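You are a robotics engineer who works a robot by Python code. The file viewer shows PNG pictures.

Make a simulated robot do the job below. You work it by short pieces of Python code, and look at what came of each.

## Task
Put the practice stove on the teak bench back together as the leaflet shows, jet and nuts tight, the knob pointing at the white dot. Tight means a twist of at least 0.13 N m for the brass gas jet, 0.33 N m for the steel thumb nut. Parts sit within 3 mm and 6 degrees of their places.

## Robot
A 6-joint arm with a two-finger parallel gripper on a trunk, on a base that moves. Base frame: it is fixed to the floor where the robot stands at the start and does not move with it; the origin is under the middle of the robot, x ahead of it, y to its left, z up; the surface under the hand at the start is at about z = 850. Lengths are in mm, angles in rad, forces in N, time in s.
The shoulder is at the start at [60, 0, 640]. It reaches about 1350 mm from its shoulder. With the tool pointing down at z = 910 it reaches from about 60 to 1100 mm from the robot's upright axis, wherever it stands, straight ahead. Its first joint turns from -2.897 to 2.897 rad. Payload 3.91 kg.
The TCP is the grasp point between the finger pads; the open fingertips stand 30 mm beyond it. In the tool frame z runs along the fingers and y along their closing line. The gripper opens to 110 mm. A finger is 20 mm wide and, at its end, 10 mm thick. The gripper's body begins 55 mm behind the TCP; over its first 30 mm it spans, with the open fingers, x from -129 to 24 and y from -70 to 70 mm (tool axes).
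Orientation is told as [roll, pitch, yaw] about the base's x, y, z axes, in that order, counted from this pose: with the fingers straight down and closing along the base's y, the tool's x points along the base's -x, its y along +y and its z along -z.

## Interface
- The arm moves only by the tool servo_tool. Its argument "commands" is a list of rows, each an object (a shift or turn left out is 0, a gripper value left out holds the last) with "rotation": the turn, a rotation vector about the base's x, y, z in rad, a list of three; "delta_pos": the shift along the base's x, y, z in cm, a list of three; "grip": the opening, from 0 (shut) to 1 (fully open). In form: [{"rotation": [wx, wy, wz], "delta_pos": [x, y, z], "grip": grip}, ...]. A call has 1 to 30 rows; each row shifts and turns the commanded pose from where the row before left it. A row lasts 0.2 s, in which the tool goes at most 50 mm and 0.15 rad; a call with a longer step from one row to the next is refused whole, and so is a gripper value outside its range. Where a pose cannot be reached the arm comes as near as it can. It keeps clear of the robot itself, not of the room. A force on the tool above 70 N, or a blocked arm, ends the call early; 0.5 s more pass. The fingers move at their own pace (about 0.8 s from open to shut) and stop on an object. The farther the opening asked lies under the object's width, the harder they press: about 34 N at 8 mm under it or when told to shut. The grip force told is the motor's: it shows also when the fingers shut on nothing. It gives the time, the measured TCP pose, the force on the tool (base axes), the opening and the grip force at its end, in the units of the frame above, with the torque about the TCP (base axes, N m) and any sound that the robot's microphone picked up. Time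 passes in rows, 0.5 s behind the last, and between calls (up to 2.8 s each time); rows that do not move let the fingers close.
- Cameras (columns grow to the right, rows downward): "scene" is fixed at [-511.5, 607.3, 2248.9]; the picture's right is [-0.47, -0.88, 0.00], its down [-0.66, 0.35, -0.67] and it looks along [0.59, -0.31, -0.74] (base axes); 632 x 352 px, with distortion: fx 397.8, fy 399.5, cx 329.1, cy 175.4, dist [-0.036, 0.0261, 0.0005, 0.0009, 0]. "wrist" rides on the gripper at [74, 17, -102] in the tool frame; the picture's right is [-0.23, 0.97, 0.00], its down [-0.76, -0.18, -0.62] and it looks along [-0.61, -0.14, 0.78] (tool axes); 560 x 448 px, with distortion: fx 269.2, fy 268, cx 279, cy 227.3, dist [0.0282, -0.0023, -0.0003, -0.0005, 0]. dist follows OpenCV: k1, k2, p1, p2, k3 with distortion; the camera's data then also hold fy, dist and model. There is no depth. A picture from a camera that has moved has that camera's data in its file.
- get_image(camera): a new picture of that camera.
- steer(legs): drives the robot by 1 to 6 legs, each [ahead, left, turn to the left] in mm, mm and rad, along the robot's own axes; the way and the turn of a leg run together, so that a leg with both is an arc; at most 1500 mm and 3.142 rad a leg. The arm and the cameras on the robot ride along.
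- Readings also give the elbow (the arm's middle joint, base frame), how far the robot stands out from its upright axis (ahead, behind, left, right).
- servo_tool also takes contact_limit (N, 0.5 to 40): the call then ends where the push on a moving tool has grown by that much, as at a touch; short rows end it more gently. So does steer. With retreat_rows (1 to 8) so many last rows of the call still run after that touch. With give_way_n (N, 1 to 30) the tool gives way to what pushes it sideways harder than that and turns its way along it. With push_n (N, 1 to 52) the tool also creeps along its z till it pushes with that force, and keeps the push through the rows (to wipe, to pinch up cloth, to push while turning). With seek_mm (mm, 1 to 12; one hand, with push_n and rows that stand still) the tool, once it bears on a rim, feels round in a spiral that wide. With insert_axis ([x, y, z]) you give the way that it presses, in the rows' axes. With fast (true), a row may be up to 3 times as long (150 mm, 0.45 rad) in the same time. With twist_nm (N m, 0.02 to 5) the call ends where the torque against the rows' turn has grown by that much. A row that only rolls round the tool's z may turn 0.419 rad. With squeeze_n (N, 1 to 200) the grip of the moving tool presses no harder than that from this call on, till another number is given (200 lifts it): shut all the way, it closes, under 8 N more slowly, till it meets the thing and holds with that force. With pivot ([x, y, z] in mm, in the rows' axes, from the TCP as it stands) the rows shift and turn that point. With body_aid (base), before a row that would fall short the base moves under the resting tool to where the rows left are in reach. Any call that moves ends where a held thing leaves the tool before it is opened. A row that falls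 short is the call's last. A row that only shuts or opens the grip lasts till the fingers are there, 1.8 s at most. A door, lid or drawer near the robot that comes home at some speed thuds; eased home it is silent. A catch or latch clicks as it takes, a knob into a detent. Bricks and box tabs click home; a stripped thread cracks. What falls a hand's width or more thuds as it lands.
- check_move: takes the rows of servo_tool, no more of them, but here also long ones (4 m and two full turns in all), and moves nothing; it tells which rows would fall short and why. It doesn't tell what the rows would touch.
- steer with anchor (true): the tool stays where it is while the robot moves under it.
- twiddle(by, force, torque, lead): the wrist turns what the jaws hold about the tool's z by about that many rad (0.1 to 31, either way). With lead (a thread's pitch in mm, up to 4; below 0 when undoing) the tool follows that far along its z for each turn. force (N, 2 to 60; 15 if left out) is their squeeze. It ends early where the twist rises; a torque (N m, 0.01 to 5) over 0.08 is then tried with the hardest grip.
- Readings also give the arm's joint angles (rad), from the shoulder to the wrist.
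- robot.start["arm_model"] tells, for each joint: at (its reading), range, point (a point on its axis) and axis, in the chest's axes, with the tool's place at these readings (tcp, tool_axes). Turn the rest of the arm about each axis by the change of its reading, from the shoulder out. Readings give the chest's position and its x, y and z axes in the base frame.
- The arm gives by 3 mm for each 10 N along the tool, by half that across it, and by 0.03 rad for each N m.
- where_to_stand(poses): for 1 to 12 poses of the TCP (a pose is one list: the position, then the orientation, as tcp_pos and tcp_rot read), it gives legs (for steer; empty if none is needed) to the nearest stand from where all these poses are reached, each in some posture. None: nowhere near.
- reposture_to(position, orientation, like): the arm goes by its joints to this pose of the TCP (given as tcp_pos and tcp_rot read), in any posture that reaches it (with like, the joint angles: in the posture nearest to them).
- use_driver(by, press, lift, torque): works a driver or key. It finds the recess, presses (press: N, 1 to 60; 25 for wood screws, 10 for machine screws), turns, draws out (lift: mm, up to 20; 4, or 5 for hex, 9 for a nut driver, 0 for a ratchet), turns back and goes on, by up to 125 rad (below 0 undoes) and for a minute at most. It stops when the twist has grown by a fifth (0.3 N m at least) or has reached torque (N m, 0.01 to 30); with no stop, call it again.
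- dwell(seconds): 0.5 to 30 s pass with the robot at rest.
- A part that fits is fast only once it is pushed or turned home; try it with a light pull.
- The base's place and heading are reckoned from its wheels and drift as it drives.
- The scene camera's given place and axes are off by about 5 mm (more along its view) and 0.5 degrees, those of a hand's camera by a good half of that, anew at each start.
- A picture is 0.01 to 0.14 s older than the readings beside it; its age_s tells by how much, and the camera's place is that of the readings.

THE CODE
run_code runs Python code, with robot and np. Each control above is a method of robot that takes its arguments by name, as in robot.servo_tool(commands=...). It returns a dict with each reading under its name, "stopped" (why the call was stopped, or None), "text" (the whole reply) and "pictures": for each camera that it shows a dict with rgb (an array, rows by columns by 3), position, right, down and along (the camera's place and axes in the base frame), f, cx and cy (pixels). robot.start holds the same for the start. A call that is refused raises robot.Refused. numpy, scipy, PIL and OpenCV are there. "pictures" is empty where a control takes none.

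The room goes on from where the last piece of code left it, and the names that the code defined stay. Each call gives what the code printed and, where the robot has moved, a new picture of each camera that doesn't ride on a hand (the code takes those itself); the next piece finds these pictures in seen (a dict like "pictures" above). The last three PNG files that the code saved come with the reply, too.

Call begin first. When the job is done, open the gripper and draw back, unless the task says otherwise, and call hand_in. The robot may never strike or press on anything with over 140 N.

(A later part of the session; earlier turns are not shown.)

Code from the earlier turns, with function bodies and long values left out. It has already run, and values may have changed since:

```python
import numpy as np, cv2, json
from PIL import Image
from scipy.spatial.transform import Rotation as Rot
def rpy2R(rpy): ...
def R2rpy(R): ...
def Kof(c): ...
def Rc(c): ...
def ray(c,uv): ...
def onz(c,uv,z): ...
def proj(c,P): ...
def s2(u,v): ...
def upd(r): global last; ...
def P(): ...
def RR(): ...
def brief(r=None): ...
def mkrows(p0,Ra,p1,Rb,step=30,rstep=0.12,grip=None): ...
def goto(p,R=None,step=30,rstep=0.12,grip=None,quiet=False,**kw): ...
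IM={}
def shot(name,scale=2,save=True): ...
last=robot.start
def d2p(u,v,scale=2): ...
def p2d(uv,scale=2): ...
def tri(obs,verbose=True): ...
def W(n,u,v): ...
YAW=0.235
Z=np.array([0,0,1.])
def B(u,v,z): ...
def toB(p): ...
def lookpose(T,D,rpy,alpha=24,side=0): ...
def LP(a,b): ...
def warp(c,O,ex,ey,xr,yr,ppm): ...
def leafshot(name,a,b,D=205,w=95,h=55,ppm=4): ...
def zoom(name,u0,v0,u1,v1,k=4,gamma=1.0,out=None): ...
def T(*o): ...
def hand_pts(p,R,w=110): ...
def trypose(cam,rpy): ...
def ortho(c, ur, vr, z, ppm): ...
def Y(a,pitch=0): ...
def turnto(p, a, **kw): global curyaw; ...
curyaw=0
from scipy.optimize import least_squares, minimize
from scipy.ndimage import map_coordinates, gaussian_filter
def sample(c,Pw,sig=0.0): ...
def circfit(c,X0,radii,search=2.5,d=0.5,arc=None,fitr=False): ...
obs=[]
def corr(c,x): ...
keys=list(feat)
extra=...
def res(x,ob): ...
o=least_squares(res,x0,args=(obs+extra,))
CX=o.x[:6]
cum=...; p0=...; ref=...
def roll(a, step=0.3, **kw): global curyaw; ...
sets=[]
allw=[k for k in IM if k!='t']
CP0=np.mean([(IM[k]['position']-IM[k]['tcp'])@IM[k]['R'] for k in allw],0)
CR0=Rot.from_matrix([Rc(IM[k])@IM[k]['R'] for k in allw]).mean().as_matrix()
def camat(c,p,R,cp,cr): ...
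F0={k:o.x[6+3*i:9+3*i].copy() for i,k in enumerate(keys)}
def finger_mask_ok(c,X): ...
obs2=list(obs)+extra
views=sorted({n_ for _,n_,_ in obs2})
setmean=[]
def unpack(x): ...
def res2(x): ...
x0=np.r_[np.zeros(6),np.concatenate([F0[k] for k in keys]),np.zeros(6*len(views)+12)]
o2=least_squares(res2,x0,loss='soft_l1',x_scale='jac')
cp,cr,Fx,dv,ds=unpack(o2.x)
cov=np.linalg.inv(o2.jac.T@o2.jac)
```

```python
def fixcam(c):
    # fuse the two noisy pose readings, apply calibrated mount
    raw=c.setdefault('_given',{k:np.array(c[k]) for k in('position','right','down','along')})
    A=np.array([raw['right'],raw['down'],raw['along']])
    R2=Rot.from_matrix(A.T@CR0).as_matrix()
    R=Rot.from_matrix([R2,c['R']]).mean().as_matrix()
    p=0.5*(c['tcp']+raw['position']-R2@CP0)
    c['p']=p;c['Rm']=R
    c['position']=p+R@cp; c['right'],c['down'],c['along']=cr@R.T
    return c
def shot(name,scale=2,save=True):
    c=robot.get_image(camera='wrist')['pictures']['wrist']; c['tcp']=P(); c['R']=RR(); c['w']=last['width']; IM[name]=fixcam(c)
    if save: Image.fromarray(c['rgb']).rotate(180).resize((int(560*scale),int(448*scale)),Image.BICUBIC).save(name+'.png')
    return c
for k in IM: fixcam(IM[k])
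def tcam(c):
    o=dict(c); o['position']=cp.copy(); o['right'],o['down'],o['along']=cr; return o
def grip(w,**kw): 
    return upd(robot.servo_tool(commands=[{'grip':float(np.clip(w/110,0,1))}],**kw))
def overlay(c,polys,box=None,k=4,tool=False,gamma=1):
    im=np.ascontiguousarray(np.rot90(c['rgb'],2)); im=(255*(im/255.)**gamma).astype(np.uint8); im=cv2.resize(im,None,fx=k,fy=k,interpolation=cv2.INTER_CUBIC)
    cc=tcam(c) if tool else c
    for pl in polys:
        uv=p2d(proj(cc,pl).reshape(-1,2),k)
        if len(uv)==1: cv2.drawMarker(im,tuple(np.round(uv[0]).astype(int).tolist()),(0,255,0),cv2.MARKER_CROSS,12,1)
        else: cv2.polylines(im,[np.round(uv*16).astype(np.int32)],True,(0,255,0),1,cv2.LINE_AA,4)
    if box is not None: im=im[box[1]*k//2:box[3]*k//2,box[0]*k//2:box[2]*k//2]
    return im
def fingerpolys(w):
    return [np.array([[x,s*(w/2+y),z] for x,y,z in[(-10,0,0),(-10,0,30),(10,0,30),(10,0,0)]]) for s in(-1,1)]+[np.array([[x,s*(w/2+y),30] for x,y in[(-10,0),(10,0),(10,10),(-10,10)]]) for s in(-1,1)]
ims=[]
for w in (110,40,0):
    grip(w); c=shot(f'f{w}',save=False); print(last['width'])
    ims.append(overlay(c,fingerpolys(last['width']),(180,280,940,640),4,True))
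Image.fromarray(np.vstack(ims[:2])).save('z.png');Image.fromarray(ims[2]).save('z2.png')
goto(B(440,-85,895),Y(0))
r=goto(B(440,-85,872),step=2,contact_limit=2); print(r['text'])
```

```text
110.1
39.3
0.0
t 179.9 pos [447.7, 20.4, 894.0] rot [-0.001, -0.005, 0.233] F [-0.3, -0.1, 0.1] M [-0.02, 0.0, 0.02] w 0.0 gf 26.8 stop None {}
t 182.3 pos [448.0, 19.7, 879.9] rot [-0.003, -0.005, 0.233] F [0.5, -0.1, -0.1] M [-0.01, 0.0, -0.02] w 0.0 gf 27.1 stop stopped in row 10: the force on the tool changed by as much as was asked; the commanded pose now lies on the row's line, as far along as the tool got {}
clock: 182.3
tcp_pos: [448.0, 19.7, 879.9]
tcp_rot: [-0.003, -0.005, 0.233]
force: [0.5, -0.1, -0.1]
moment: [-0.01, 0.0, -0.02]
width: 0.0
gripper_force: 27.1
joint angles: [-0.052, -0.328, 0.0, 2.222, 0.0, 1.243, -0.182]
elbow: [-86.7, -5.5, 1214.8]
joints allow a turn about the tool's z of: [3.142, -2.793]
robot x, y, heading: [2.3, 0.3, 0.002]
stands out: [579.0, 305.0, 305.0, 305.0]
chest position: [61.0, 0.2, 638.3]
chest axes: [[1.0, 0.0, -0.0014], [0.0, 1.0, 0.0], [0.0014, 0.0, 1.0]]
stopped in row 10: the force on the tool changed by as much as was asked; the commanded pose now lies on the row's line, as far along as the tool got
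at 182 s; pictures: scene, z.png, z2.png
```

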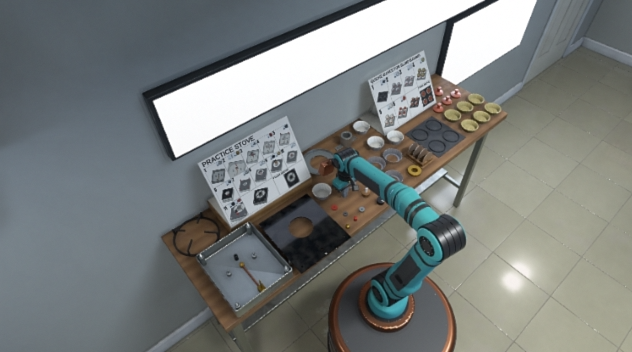

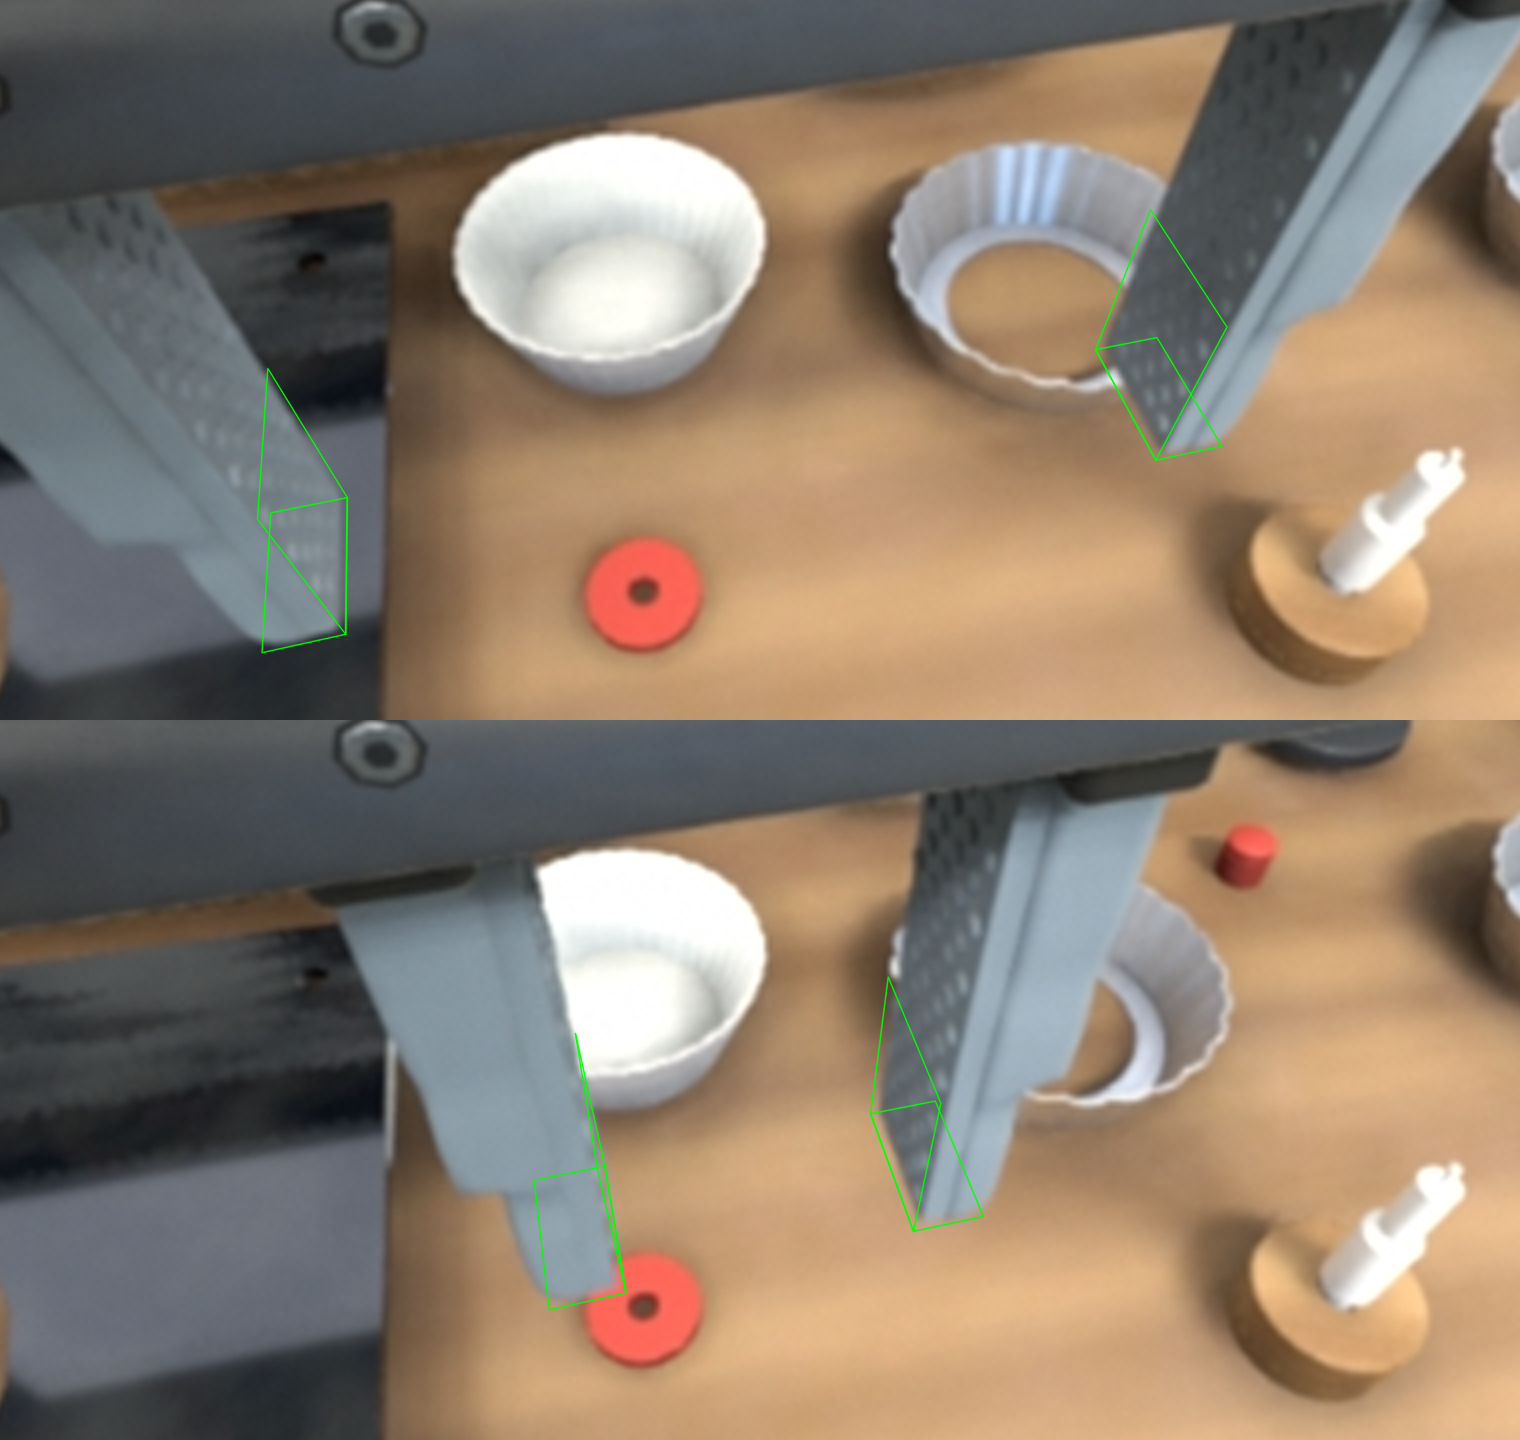

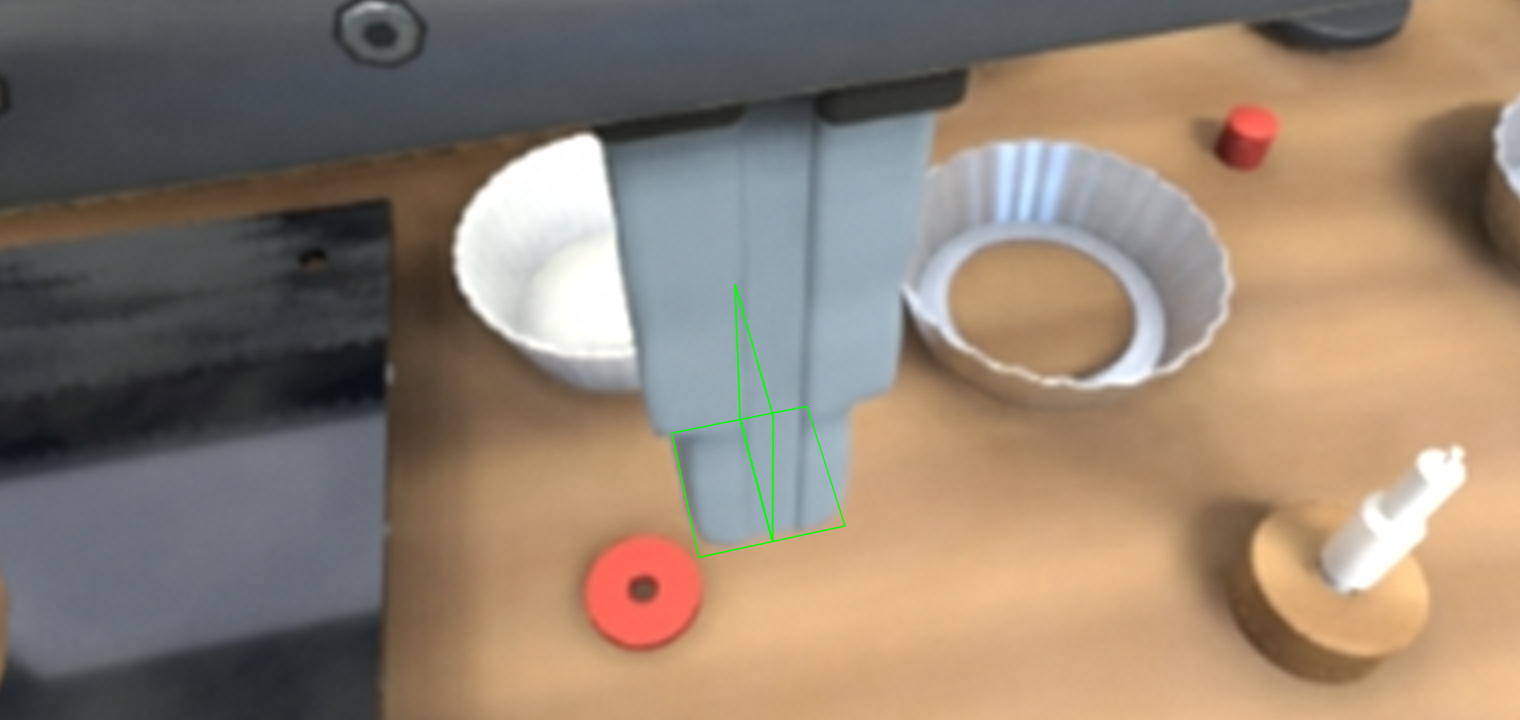

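```python
def rel(d,step=5,settle=0,grip=None,**kw):
    d=np.asarray(d,float); n=int(max(1,np.ceil(np.linalg.norm(d)/step)))
    row={'delta_pos':(d/n/10).tolist()}
    if grip is not None: row['grip']=grip/110
    rows=[row]*n+[{'delta_pos':[0,0,0]}]*settle
    for i in range(0,len(rows),30):
        r=upd(robot.servo_tool(commands=rows[i:i+30],**kw))
        if r['stopped']: break
    return r
def st(tag=''):
    print(tag,'B',toB(P()).round(1),'rot',np.round(np.array(last['tcp_rot'])-[0,0,YAW],3),'F',toB(np.array(last['force'])).round(1),'M',toB(np.array(last['moment'])).round(2),'w',last['width'],'gf',last['gripper_force'],'|',(last['stopped'] or '')[:70],*[l for l in last['text'].split('\n') if 'sound' in l or 'heard' in l or 'microphone' in l])
for i in range(2):
    rel([0,0,6]); rel([0,0,-9],step=1,contact_limit=3); st('bench')
rel([0,0,35],step=20); goto(Fx[2]*[1,1,0]+Z*905,Y(0),quiet=True)
for i in range(3):
    rel([0,0,-18 if i==0 else -9],step=1,contact_limit=3); st('nut'); rel([0,0,6])
rel([0,0,60],step=20); grip(110)
```

```text
bench B [439.7 -85.7 880.8] rot [-0.003 -0.005 -0.002] F [ 0.8 -0.3  0.8] M [-0.01  0.02 -0.01] w 0.0 gf 26.6 | stopped in row 9: the force on the tool changed by as much as was aske
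bench B [440.5 -85.1 880.1] rot [-0.003 -0.005 -0.002] F [-0.4  0.8 -0.6] M [ 0.01 -0.01  0.  ] w 0.0 gf 26.8 | stopped in row 9: the force on the tool changed by as much as was aske
nut B [330.7 -85.4 887.1] rot [ 0.007  0.    -0.003] F [ 0.5 -0.5 -0.3] M [-0.01  0.   -0.01] w 0.0 gf 26.3 | 
nut B [329.9 -86.1 884.4] rot [ 0.007  0.    -0.003] F [ 0.  -0.8  0. ] M [ 0.02 -0.01  0.02] w 0.0 gf 26.3 | 
nut B [329.6 -85.9 880.7] rot [ 0.007  0.    -0.001] F [ 0.1 -0.5  0.8] M [ 0.02 -0.    0.01] w 0.0 gf 26.9 |
at 204 s; pictures: scene
```

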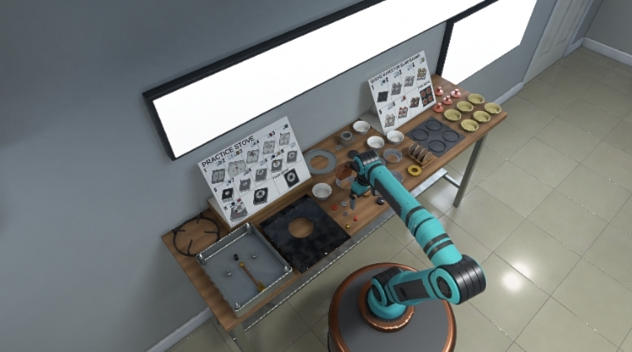

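```python
st(); print(last['text'])
goto(B(350,-70,960),Y(0)); shot('n1')
```

```text
B [330.  -85.  947.7] rot [ 0.007  0.002 -0.001] F [ 0.4  0.4 -0.4] M [ 0.02  0.01 -0.01] w 109.7 gf 0.0 | 
clock: 203.9
tcp_pos: [340.7, -5.8, 947.7]
tcp_rot: [0.007, 0.002, 0.234]
force: [0.3, 0.5, -0.4]
mean force: [0.1, -0.11, -0.24]
moment: [0.02, 0.01, -0.01]
width: 109.7
gripper_force: 0.0
joint angles: [0.028, -0.546, 0.0, 2.234, 0.005, 1.457, -0.262]
elbow: [-208.4, 7.5, 1169.0]
joints allow a turn about the tool's z of: [3.142, -2.618]
robot x, y, heading: [2.3, 0.3, 0.002]
stands out: [472.0, 305.0, 305.0, 305.0]
chest position: [60.5, -0.3, 639.6]
chest axes: [[1.0, 0.0, -0.0004], [0.0, 1.0, 0.0], [0.0004, 0.0, 1.0]]
t 204.6 pos [357.6, 13.4, 958.0] rot [-0.004, -0.003, 0.234] F [-0.7, -0.2, 0.0] M [-0.01, 0.0, -0.03] w 109.7 gf 0.1 stop None {}
at 205 s; pictures: scene, n1.png
```

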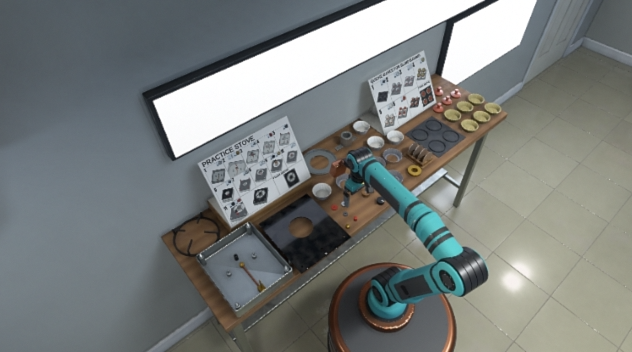

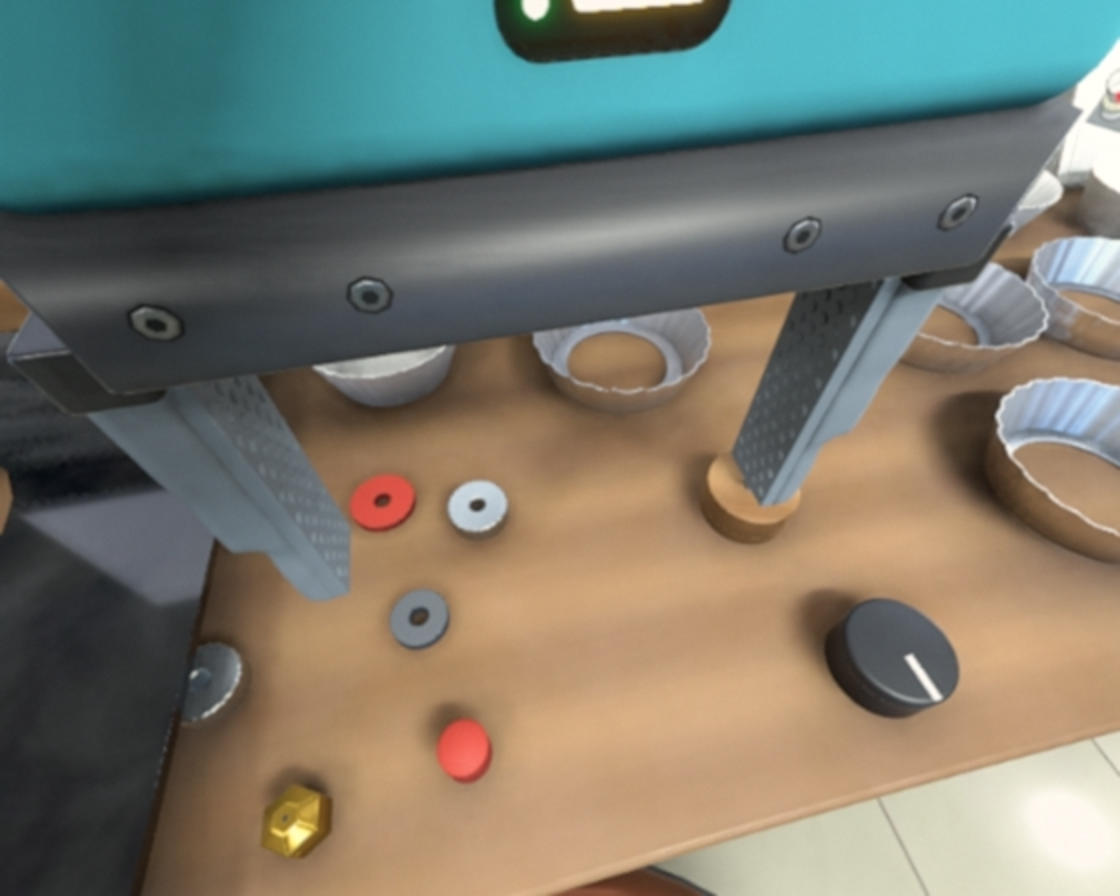

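```python
def profile(c,X,r,zs,half=0.7,d=0.4,near=True):
    v=c['position']-X; a0=np.arctan2(v[1],v[0])+(0 if near else np.pi)
    th=np.linspace(a0-half,a0+half,31); e=np.stack([np.cos(th),np.sin(th),0*th],-1)
    return np.array([sample(c,(X*[1,1,0]+Z*z)+e*r).mean(0) for z in zs])
import PIL.ImageDraw as ID
for k,X0,rr in (('rw',Fx[0],14),('gw',Fx[1],11)):
    for nme in('q1','q2','n1','c3','c4','c2'):
        c=IM[nme]; X,_,rh=circfit(c,X0,[3.6],2.5,fitr=True)
        v=c['position']-X; a0=np.arctan2(v[1],v[0])
        th=np.linspace(a0+np.pi-1.5,a0+np.pi+1.5,41); e=np.stack([np.cos(th),np.sin(th),0*th],-1)
        rs=np.arange(rr-3,rr+3,0.1); pr=np.array([sample(c,X+e*r).mean(0) for r in rs]); ro=rs[1:][np.argmax(gaussian_filter(np.linalg.norm(np.diff(pr,axis=0),axis=1),2))]-0.05
        zs=np.arange(X[2]+3,X[2]-10,-0.1); pr=profile(c,X,ro,zs)
        q=pr[:,1]/pr[:,0] if k=='rw' else pr[:,2]/pr[:,0]
        g=gaussian_filter(np.abs(np.diff(q)),3)
        print(k,nme,'rh %.2f ro %.2f'%(rh,ro),'tan %.2f'%(np.hypot(*v[:2])/v[2]),'thick %.2f'%(X[2]-zs[np.argmax(g)]+0.05))
```

```text
rw q1 rh 3.50 ro 13.75 tan 1.07 thick 3.25
rw q2 rh 3.46 ro 13.75 tan 1.51 thick 3.45
rw n1 rh 3.54 ro 13.75 tan 0.75 thick 3.35
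rw c3 rh 3.64 ro 13.75 tan 0.48 thick 3.85
rw c4 rh 3.74 ro 13.55 tan 0.35 thick 5.05
rw c2 rh 3.65 ro 13.75 tan 0.64 thick 3.55
gw q1 rh 3.51 ro 10.85 tan 0.90 thick 3.45
gw q2 rh 3.35 ro 10.65 tan 1.34 thick 3.85
gw n1 rh 3.65 ro 10.65 tan 0.47 thick 2.85
gw c3 rh 3.57 ro 11.05 tan 0.54 thick 2.15
gw c4 rh 3.60 ro 10.95 tan 0.55 thick 2.75
gw c2 rh 3.61 ro 10.55 tan 0.48 thick 3.25
at 205 s; pictures: none, as the robot has not moved
```

```python
def res3(x):
    return np.r_[res2(x),(x[[8,11,14]]-[854.2,855.2,862.2])/0.6]
o3=least_squares(res3,o2.x,loss='soft_l1',x_scale='jac')
cp,cr,Fx,dv,ds=unpack(o3.x); print(cp,o3.x[:6].round(4),toB(Fx).round(2),o3.cost,o2.cost)
for k in IM: fixcam(IM[k])
print('holder');T(('p1',703,590),('p2',226,697),('q4',268,604),('q3',477,829))
print('socket');T(('p1',680,528),('p2',234,617),('q3',367,810))
print('studL');T(('p1',613,597),('p2',74,714),('q4',125,626))
print('studR');T(('p1',799,555),('p2',331,652),('q4',369,552),('q3',493,655))
print('stem');T(('p1',910,826),('q4',134,835),('q3',941,812))
print('BL');T(('p1',495,443),('p2',18,517),('q4',37,472))
print('BR');T(('p2',409,448),('q4',415,386),('o3',600,521))
print('FR');T(('q4',530,724),('q3',845,515),('q5',472,441))
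```

```text
[ 74.99815431  16.01718873 -99.27688151] [ 1.5482 -1.0027  2.692   0.0041 -0.0029 -0.0043] [[419.81  -6.36 854.42]
 [362.41 -18.77 855.33]
 [329.44 -85.54 862.12]] 72.54231176388024 72.06346863049752
holder
[441.3 457.2 877.8] [[1.5, 0.1], [-2.6, -0.8], [-0.2, 3.4], [-3.1, -2.3]]
socket
[480.2 456.4 889.6] [[2.0, 0.9], [-0.4, -0.0], [-3.2, 2.8]]
studL
[440.4 515.  895.3] [[0.2, -1.3], [-0.9, -0.2], [0.3, 1.7]]
studR
[440.4 399.6 894.4] [[0.4, -0.8], [-0.7, 1.2], [0.3, 0.4], [-1.0, 0.1]]
stem
[303.2 458.  944.6] [[0.4, -0.1], [-0.1, 0.2], [-0.1, 0.4]]
BL
[545.1 563.4 935.7] [[0.1, -0.4], [-1.5, -0.5], [1.3, 1.0]]
BR
[541.9 350.7 936.1] [[-1.4, 0.8], [-1.5, 1.2], [2.2, -1.4]]
FR
[291.4 350.9 936.7] [[0.2, 0.9], [-0.5, -2.3], [-1.3, 1.1]]
at 205 s; pictures: none, as the robot has not moved
```

```python
goto(B(350,-70,1040),Y(0),quiet=True); turnto(B(440,457,1040),0)
pv=[]
for i,(a,z) in enumerate([(0,945),(-1.5,945),(0.0,1000),(1.57,945),(2.3,945)]):
    turnto(B(440,457,z),a); upd(robot.dwell(seconds=0.5)); shot(f'h{i}',save=i in(0,1)); pv.append(f'h{i}'); st(i)
Image.fromarray(np.vstack([np.hstack([ortho(IM[pv[min(j*2+i,4)]],(405,505),(380,535),878,5) for i in range(2)]) for j in range(3)])).save('z.png')
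```

```text
0 B [440.  456.7 943.8] rot [0.006 0.003 0.   ] F [-0.6  0.2  0.8] M [-0.02  0.05 -0.02] w 109.7 gf 0.1 | 
1 B [441.7 457.6 946.3] rot [-2.000e-03 -1.000e-03 -1.497e+00] F [ 0.8  0.1 -0.3] M [ 0.   -0.03  0.01] w 109.7 gf 0.1 | 
2 B [439.3 456.5 999.8] rot [-0.002  0.    -0.003] F [0.3 0.2 0. ] M [ 0.01 -0.01 -0.03] w 109.7 gf 0.0 | 
3 B [439.8 457.2 943.4] rot [0.002 0.    1.567] F [-0.3 -0.9  1.2] M [ 0.01 -0.   -0.02] w 109.7 gf 0.0 | 
4 B [440.3 457.3 947. ] rot [5.000e-03 1.000e-03 2.307e+00] F [-0.8 -0.  -1.1] M [ 0.02 -0.   -0.04] w 109.7 gf 0.0 |
at 224 s; pictures: scene, h0.png, h1.png, z.png
```

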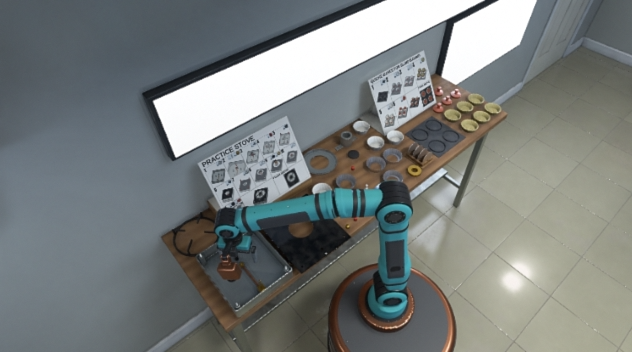

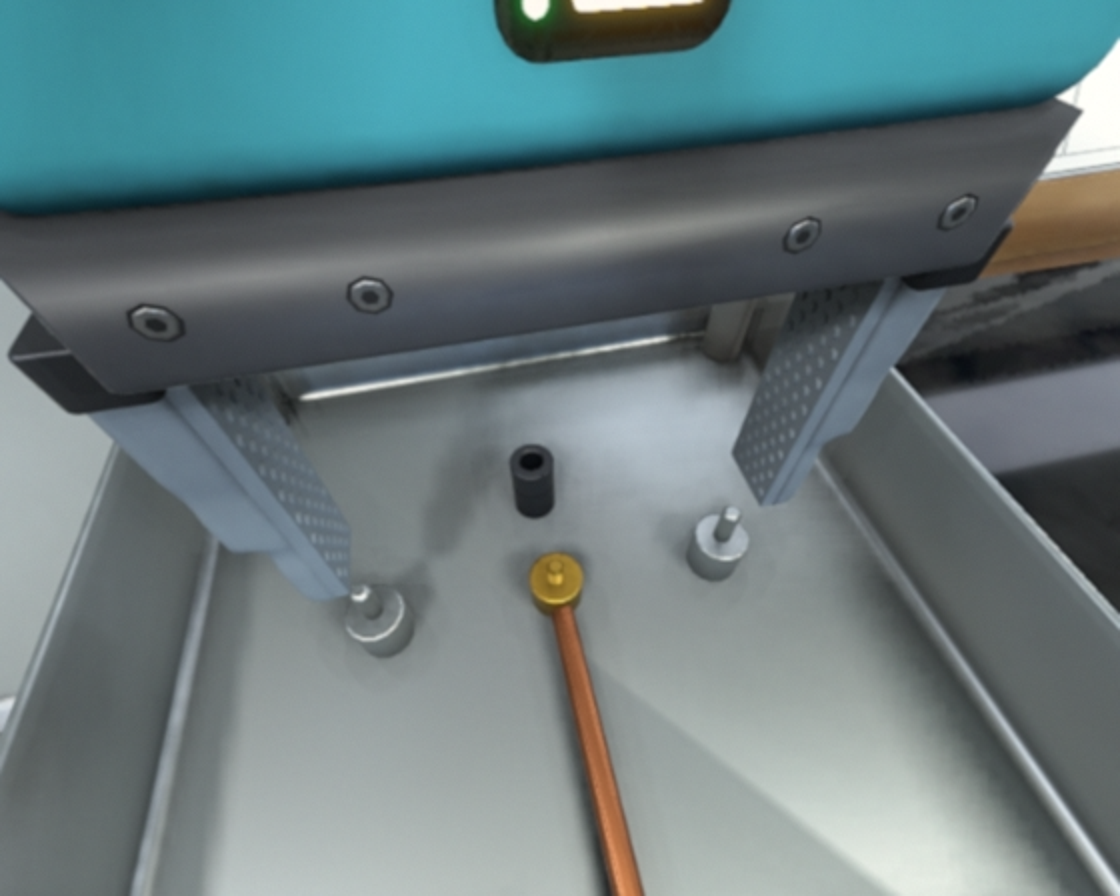

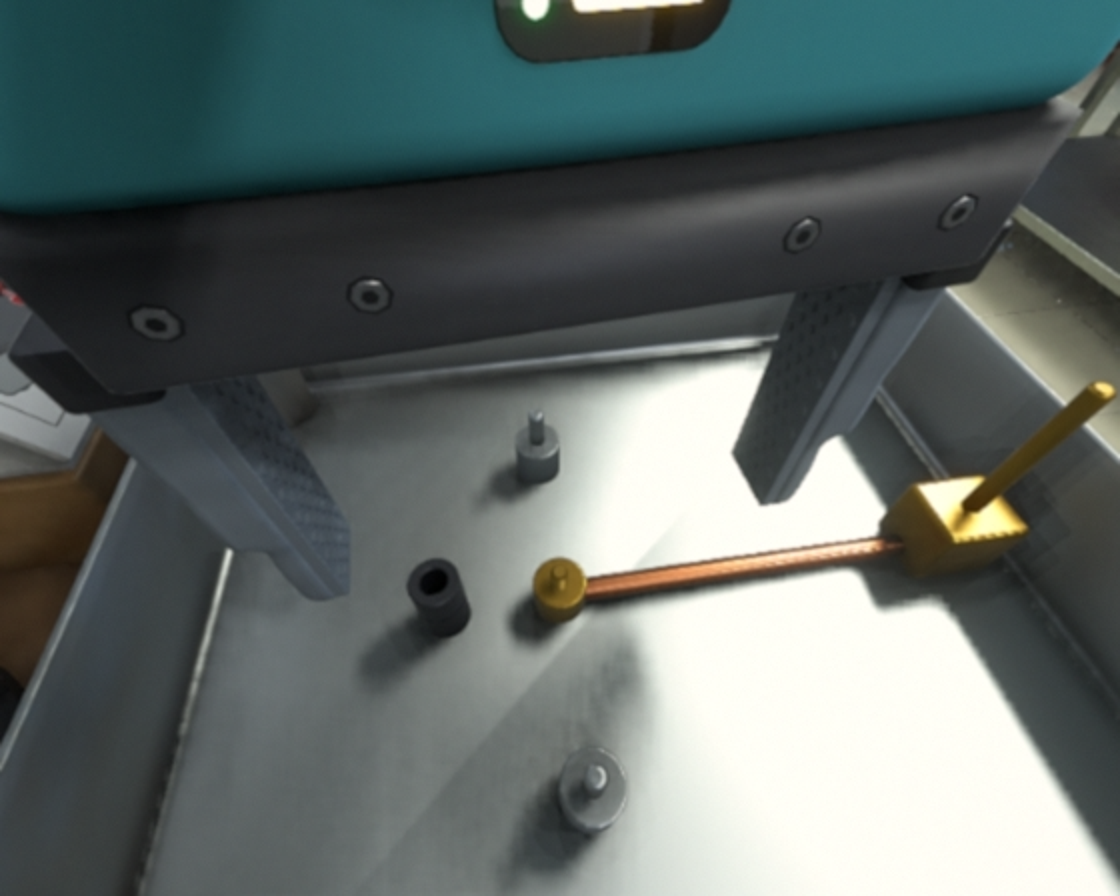

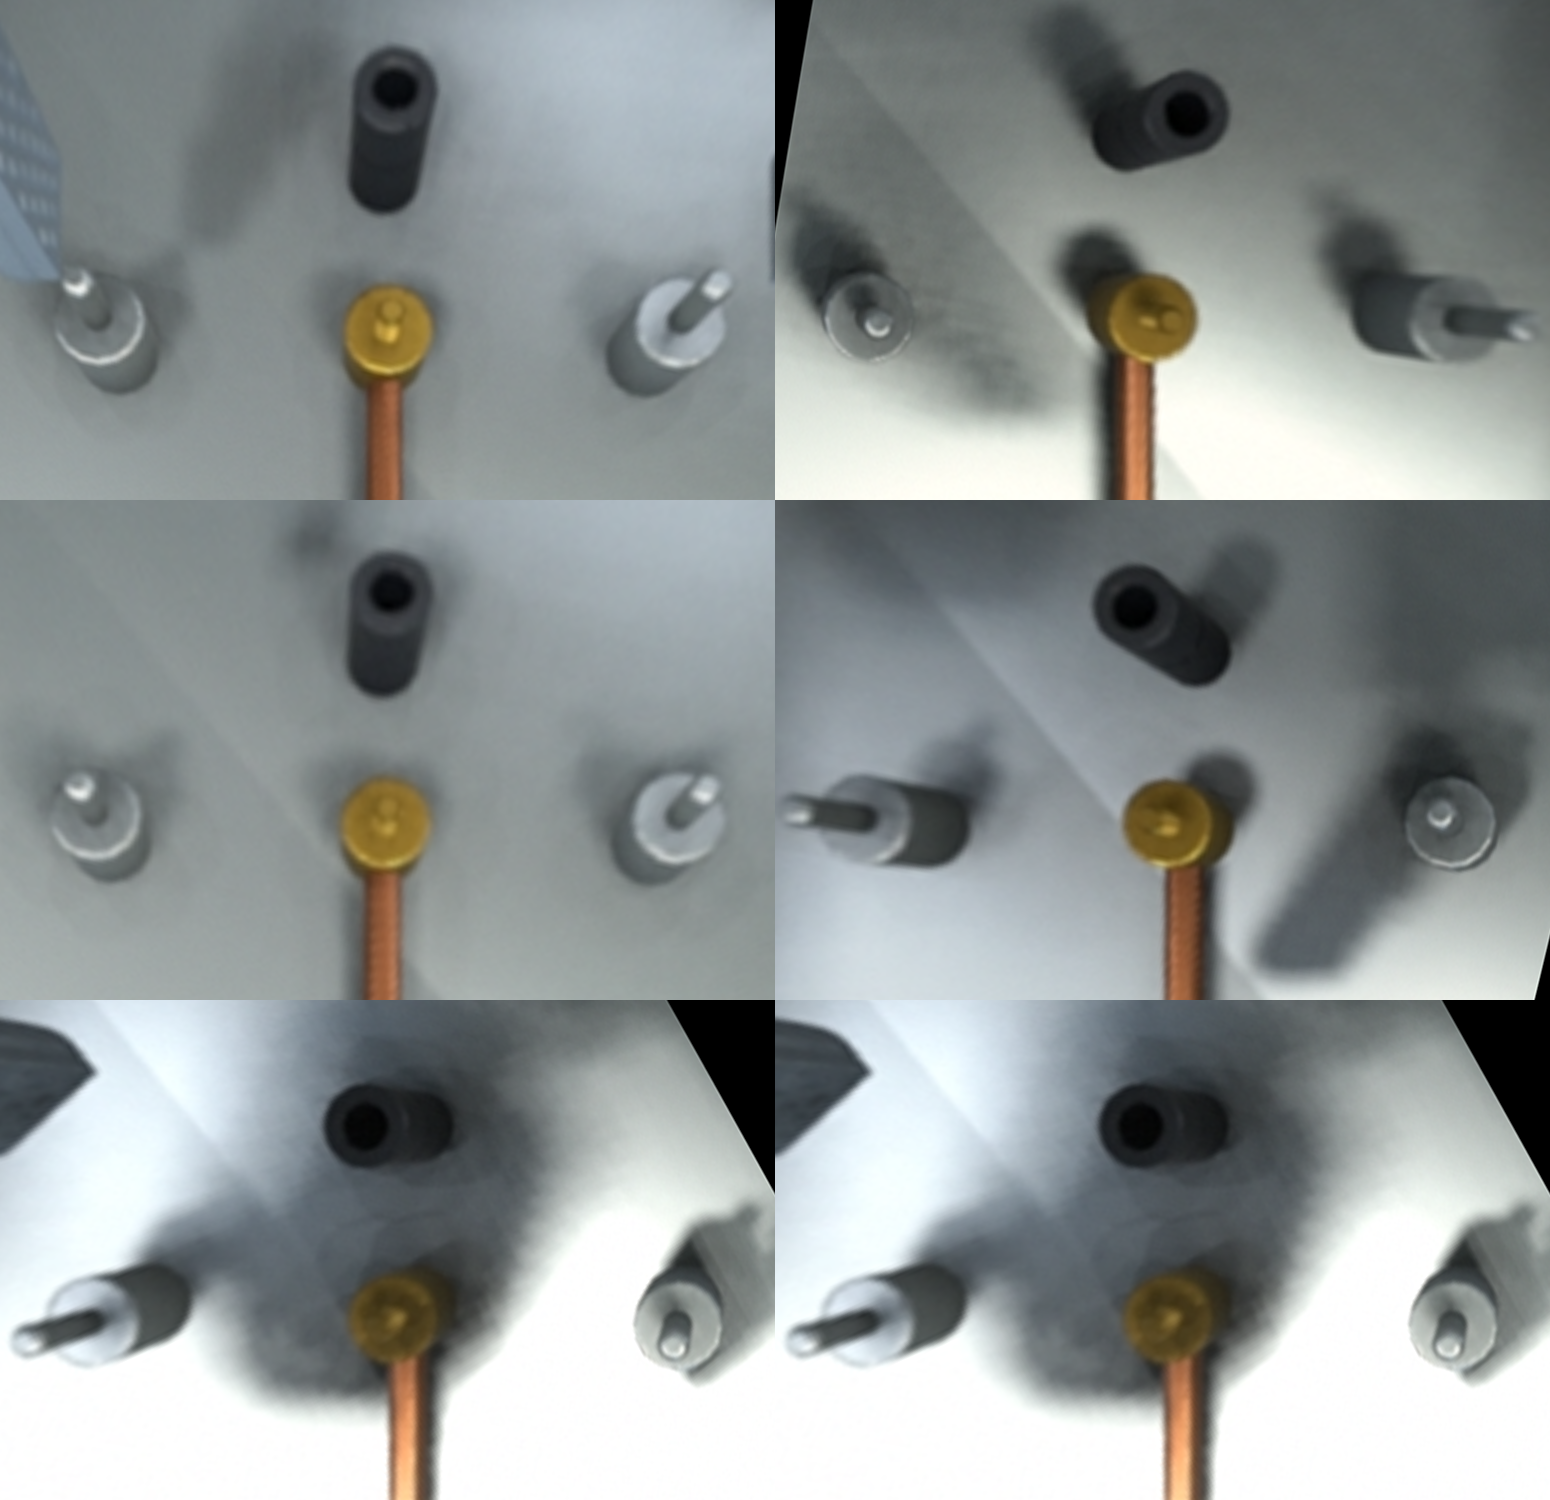

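```python
def multifit(names,X0,radii,search=2.5,it=2,far=None,verbose=True):
    X=np.array(X0,float)
    for _ in range(it):
        ob=[];rs=[]
        for nme in names:
            c=IM[nme]; arc=None
            if far:
                v=X-c['position'];a0=np.arctan2(v[1],v[0]);arc=(a0-far,a0+far)
            Xi,sc,r=circfit(c,X,radii,search,fitr=True,arc=arc); ob.append((c,proj(c,Xi))); rs.append(r)
        X=tri(ob,False)
    if verbose: print(toB(X).round(2),'r',np.round(rs,2),[toB(onz(c,uv,X[2])-X)[:2].round(1).tolist() for c,uv in ob])
    return X
HOLD=multifit(pv,B(440,457,875),[8.7],far=2.0)
SOCK=multifit(pv,B(480,457,889),[4.3])
SL=multifit(pv,B(440.5,515,879),[8.7],far=2.0)
SR=multifit(pv,B(440.5,399,879),[8.7],far=2.0)
def O2W(nme,px,py,u1=505,v1=535,z=878,ppm=5): return (IM[nme],proj(IM[nme],B(u1-py/ppm,v1-px/ppm,z)))
print('jet stud top',toB(tri([O2W('h0',390,307),O2W('h1',1170-775,320),O2W('h2',387,812-500),O2W('h3',1150-775,822-500)])))
print('L top',toB(tri([O2W('h0',74,280),O2W('h1',877-775,323),O2W('h2',78,785-500),O2W('h3',796-775,811-500),O2W('h4',27,341)])))
print('R top',toB(tri([O2W('h0',717,283),O2W('h1',1523-775,326),O2W('h2',706,789-500),O2W('h3',1439-775,814-500),O2W('h4',673,346)])))
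jn=['n1','c1','c5','c6','c8','c10']
Image.fromarray(np.hstack([ortho(IM[k],(290,326),(2,38),859,8) for k in jn])).save('z.png')
zoom('q2',320,600,420,690,14,0.8,'z2.png');
```

```text
[441.1  457.85 875.3 ] r [8.65 8.99 8.78 8.24 9.13] [[-1.0, -0.7], [0.3, 0.5], [0.9, 0.2], [0.2, 0.8], [-0.3, -0.5]]
[479.97 457.53 888.69] r [4.02 4.19 4.   4.14 4.27] [[-0.5, -0.5], [0.3, 0.4], [0.7, -0.0], [-0.3, 0.3], [-0.3, -0.1]]
[441.28 515.81 879.31] r [9.02 8.43 8.93 8.88 9.3 ] [[-0.5, -0.8], [1.0, 0.4], [-0.3, -0.4], [-0.1, 1.0], [-0.3, 0.2]]
[440.53 399.64 879.44] r [8.58 8.62 8.84 8.84 8.79] [[-1.0, 0.2], [0.8, -0.6], [0.4, 0.2], [-0.1, 0.3], [-0.2, -0.1]]
[322.2 547.9 882.7] res [[0.5, -0.8], [-0.5, 0.6], [-0.1, -0.0], [-1.2, 0.3]]
jet stud top [440.9259393  457.81849343 882.65886201]
[309.  604.6 894.3] res [[1.1, 0.5], [-0.5, 1.3], [0.0, -0.9], [-0.5, -0.1], [-0.3, -0.3]]
L top [441.22735824 515.99597648 894.3310642 ]
[335.3 491.4 894.6] res [[0.5, 0.5], [-0.6, 0.4], [-0.1, -0.6], [-0.6, -0.8], [-1.1, 0.2]]
R top [440.5107663  399.7968256  894.64590989]
at 224 s; pictures: z.png, z2.png
```

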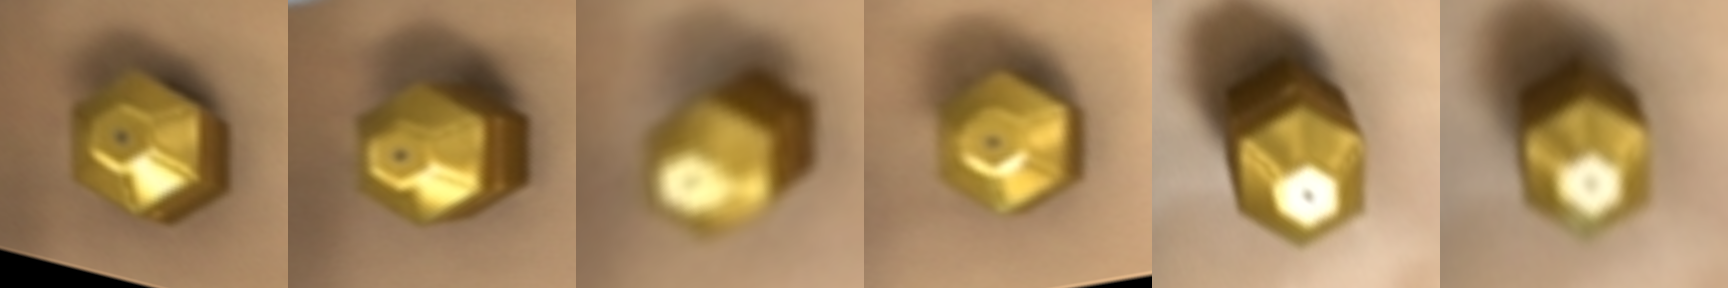

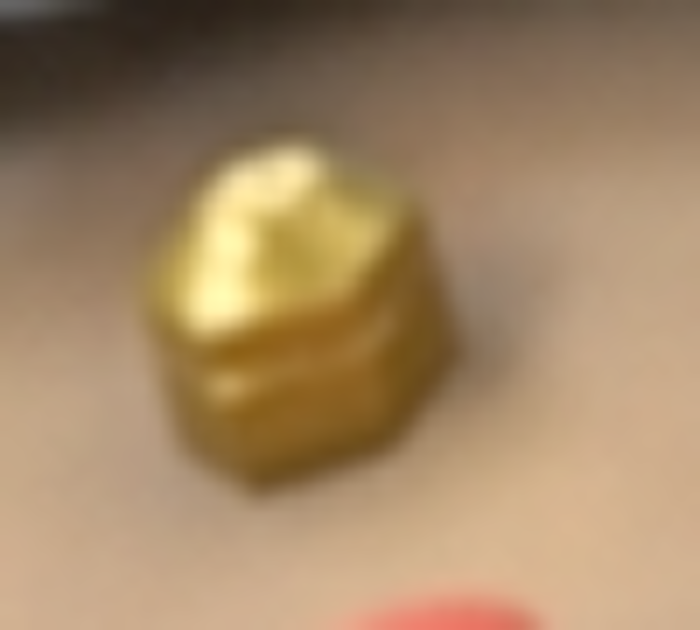

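```python
JET=tri([O2W(n_,px,py,326,38,859,8) for n_,px,py in[('n1',121,135),('c1',112,155),('c6',128,141),('c8',156,195),('c5',114,181),('c10',150,183)]]);print(toB(JET))
def axis_at(c,z,off=(0,0)):
    # world point where the tool line (offset off in tool x,y) crosses height z
    p=c['p']+c['Rm']@np.array([off[0],off[1],0]);a=c['Rm'][:,2]; return p+a*(z-p[2])/a[2]
def circ(X,r,n=48,ph=0): 
    th=np.linspace(0,2*np.pi,n,endpoint=False)+ph; return np.asarray(X)+r*np.stack([np.cos(th),np.sin(th),0*th],-1)
def oview(c,X,half=20,ppm=10,marks=(),gamma=1.0):
    b=toB(X); im=ortho(c,(b[0]-half,b[0]+half),(b[1]-half,b[1]+half),b[2],ppm)
    im=np.ascontiguousarray((255*(im/255.)**gamma).astype(np.uint8))
    for m,col in marks:
        m=np.atleast_2d(m); d=m-c['position']; q=toB(c['position']+d*((b[2]-c['position'][2])/d[:,2])[:,None])
        uv=np.c_[(b[1]+half-q[:,1])*ppm,(b[0]+half-q[:,0])*ppm]
        if len(uv)==1: cv2.drawMarker(im,tuple(np.round(uv[0]).astype(int).tolist()),col,cv2.MARKER_CROSS,14,1)
        else: cv2.polylines(im,[np.round(uv*16).astype(np.int32)],True,col,1,cv2.LINE_AA,4)
    return im
G=(0,255,0);M=(255,0,255);C_=(0,255,255)
def save(ims,name='z.png'):
    h=max(i.shape[0] for i in ims); Image.fromarray(np.hstack([np.pad(i,((0,h-i.shape[0]),(0,4),(0,0))) for i in ims])).save(name)
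rel([0,0,95],step=30); turnto(B(400,250,1040),1.0); turnto(JET*[1,1,0]+Z*1000,0,grip=26/110)
goto(JET*[1,1,0]+Z*905,Y(0),step=20); rel([0,0,0]); st()
c=shot('j1'); A=axis_at(c,JET[2])
save([oview(c,A,marks=[(A,G),(circ(axis_at(c,861),9.24,6,YAW),G)])])
```

```text
[294.1  90.7 867.6] res [[0.5, -1.1], [0.3, 1.0], [0.4, -1.8], [1.5, 0.6], [-0.7, 0.3], [0.5, 0.5]]
[307.1792807   19.71792769 867.64586276]
t 231.9 pos [294.8, 89.9, 904.8] rot [0.001, 0.002, 0.237] F [0.2, 0.0, 0.3] M [0.01, -0.02, 0.02] w 26.5 gf 0.0 stop None {}
 B [307.5  18.8 905. ] rot [0.001 0.001 0.002] F [ 0.7 -0.6  1.1] M [-0.01 -0.04 -0.01] w 26.5 gf 0.0 |
at 232 s; pictures: scene, j1.png, z.png
```

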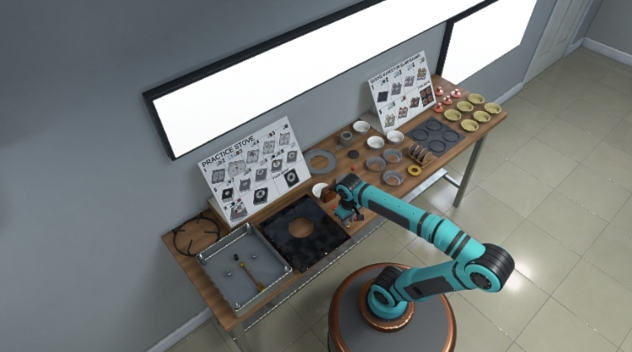

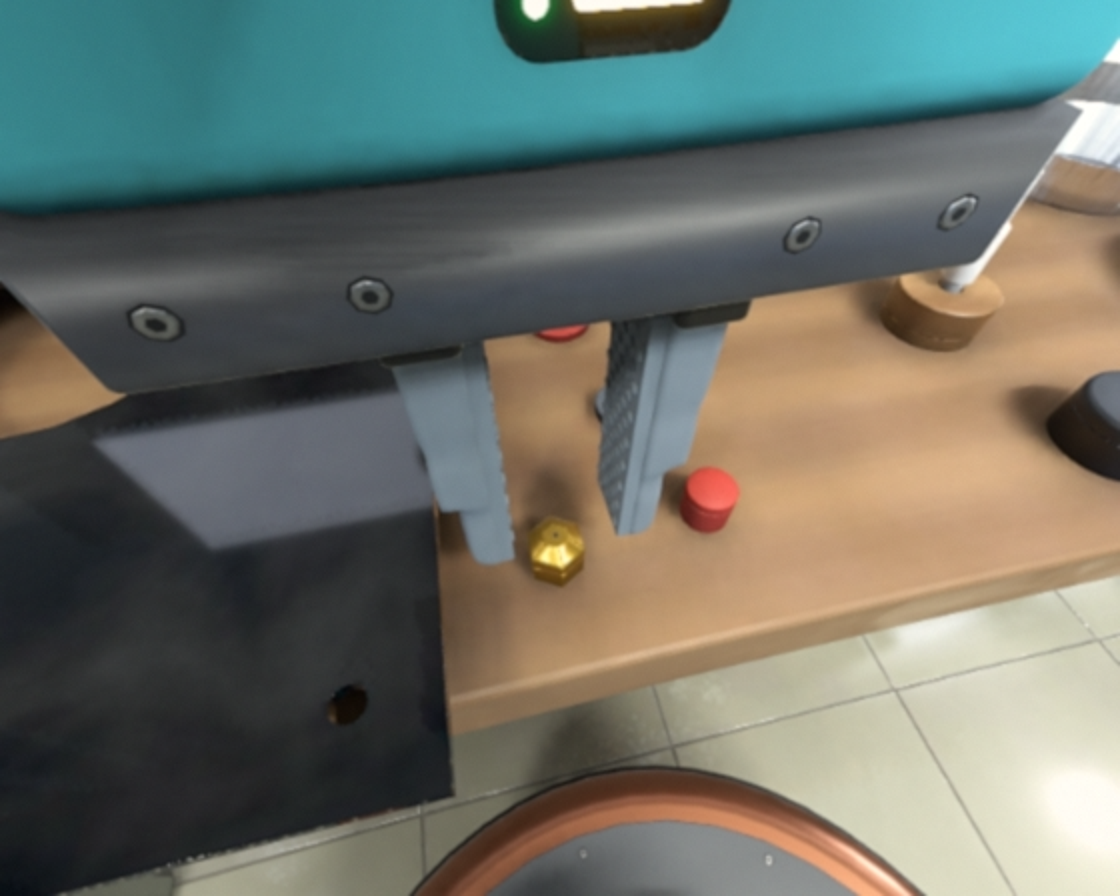

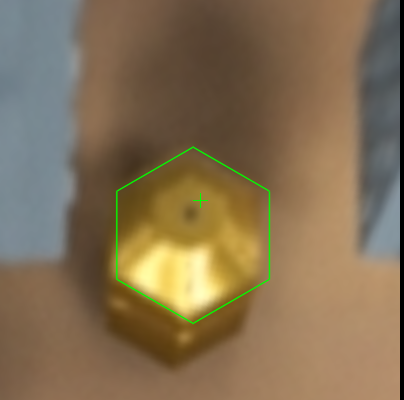

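```python
rel(B(-0.5,0.9,881.8-P()[2]),step=4,settle=1,contact_limit=4); st()
c=shot('j2',save=False); A=axis_at(c,JET[2]); i1=oview(c,A,marks=[(A,G),(circ(axis_at(c,861),9.24,6,YAW),G)])
grip(0,squeeze_n=15); st('grip')
c=shot('j3',save=False); A=axis_at(c,JET[2]); i2=oview(c,A,marks=[(A,G),(circ(axis_at(c,861),9.24,6,YAW),G)]); zg=c['p'][2]
rel([0,0,30],step=6); st('lift')
c=shot('j4',save=False); dz=c['p'][2]-zg; A=axis_at(c,JET[2]+dz); i3=oview(c,A,marks=[(A,G),(circ(axis_at(c,861+dz),9.24,6,YAW),G)])
save([i1,i2,i3])
```

```text
B [306.4  20.5 882.3] rot [0.001 0.002 0.002] F [-0.1 -0.4  0.6] M [-0.05  0.01  0.02] w 26.5 gf 0.1 | 
grip B [306.3  20.3 882.6] rot [0.001 0.002 0.002] F [ 1.1 -1.   2. ] M [ 0.02 -0.05 -0.01] w 17.8 gf 13.4 | 
lift B [306.1  19.9 911.4] rot [0.001 0.002 0.002] F [ 0.1  0.9 -0.1] M [0.04 0.01 0.  ] w 17.8 gf 13.6 |
at 236 s; pictures: scene, z.png
```

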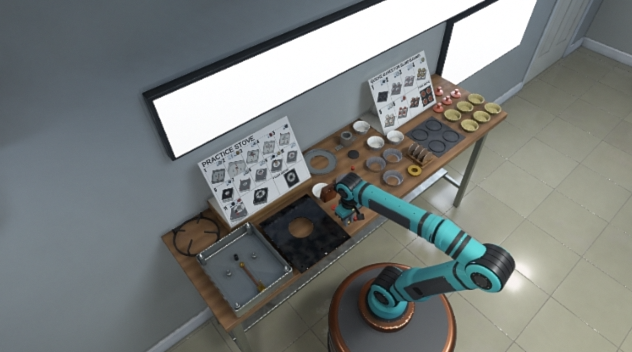

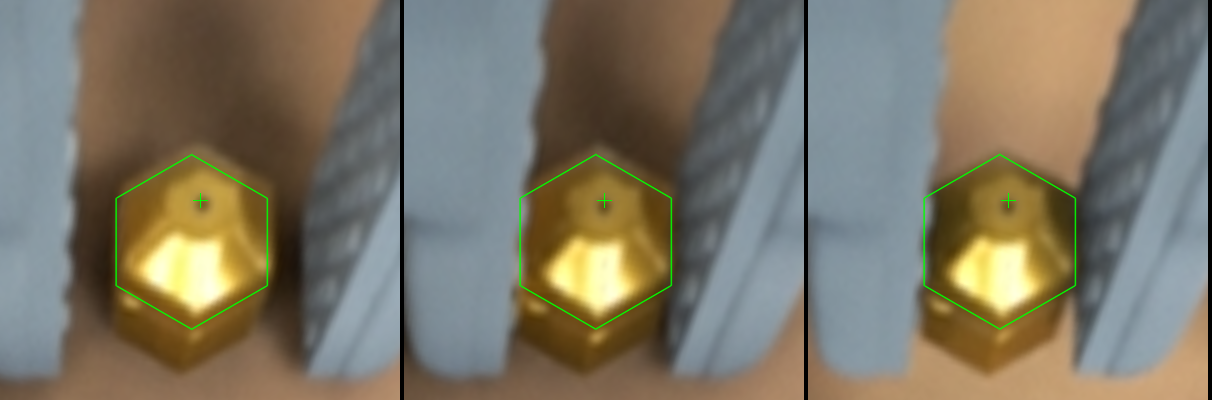

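```python
def refoff(c,refs,verbose=True):
    offs=[]
    for X,r,far in refs:
        uv=proj(c,X)
        if not(10<uv[0]<550 and 10<uv[1]<300): continue
        arc=None
        if far: v=X-c['position'];a0=np.arctan2(v[1],v[0]);arc=(a0-far,a0+far)
        Xi,sc,rr=circfit(c,X,[r],2.5,fitr=True,arc=arc); offs.append(Xi-X)
        if verbose: print('   ref',toB(X).round(0),'off',toB(Xi-X)[:2].round(2),'sc %.1f r %.2f'%(sc,rr))
    return np.array(offs)
JSTUD=B(441.0,457.8,882.7)
rel([0,0,130],step=30); turnto(B(400,300,1040),1.0); turnto(JSTUD*[1,1,0]+Z*1030,2.1)
goto(JSTUD*[1,1,0]+Z*935,Y(2.1),step=20,quiet=True); rel([0,0,0]); st()
c=shot('j5'); refs=[(HOLD,8.75,2.0),(SOCK,4.15,None),(SL,8.85,2.0),(SR,8.75,2.0)]
of=refoff(c,refs); print('axis-target',toB(axis_at(c,882.7)-JSTUD).round(2))
save([oview(c,HOLD,30,marks=[(circ(axis_at(c,HOLD[2]),9),G),(axis_at(c,882.7),M)])])
```

```text
B [440.9 458.5 934.1] rot [ 1.000e-03 -1.000e-03  2.098e+00] F [ 0.   0.1 -0.4] M [ 0.03  0.   -0.01] w 17.8 gf 13.6 | 
   ref [441. 458. 875.] off [-0.18 -1.65] sc 6.4 r 9.06
   ref [480. 458. 889.] off [-0.48 -1.24] sc 5.8 r 4.23
   ref [441. 516. 879.] off [ 0.36 -0.61] sc 3.9 r 8.85
   ref [441. 400. 879.] off [ 0.03 -0.92] sc 11.5 r 8.86
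axis-target [-0.64  0.99  0.  ]
at 245 s; pictures: scene, j5.png, z.png
```

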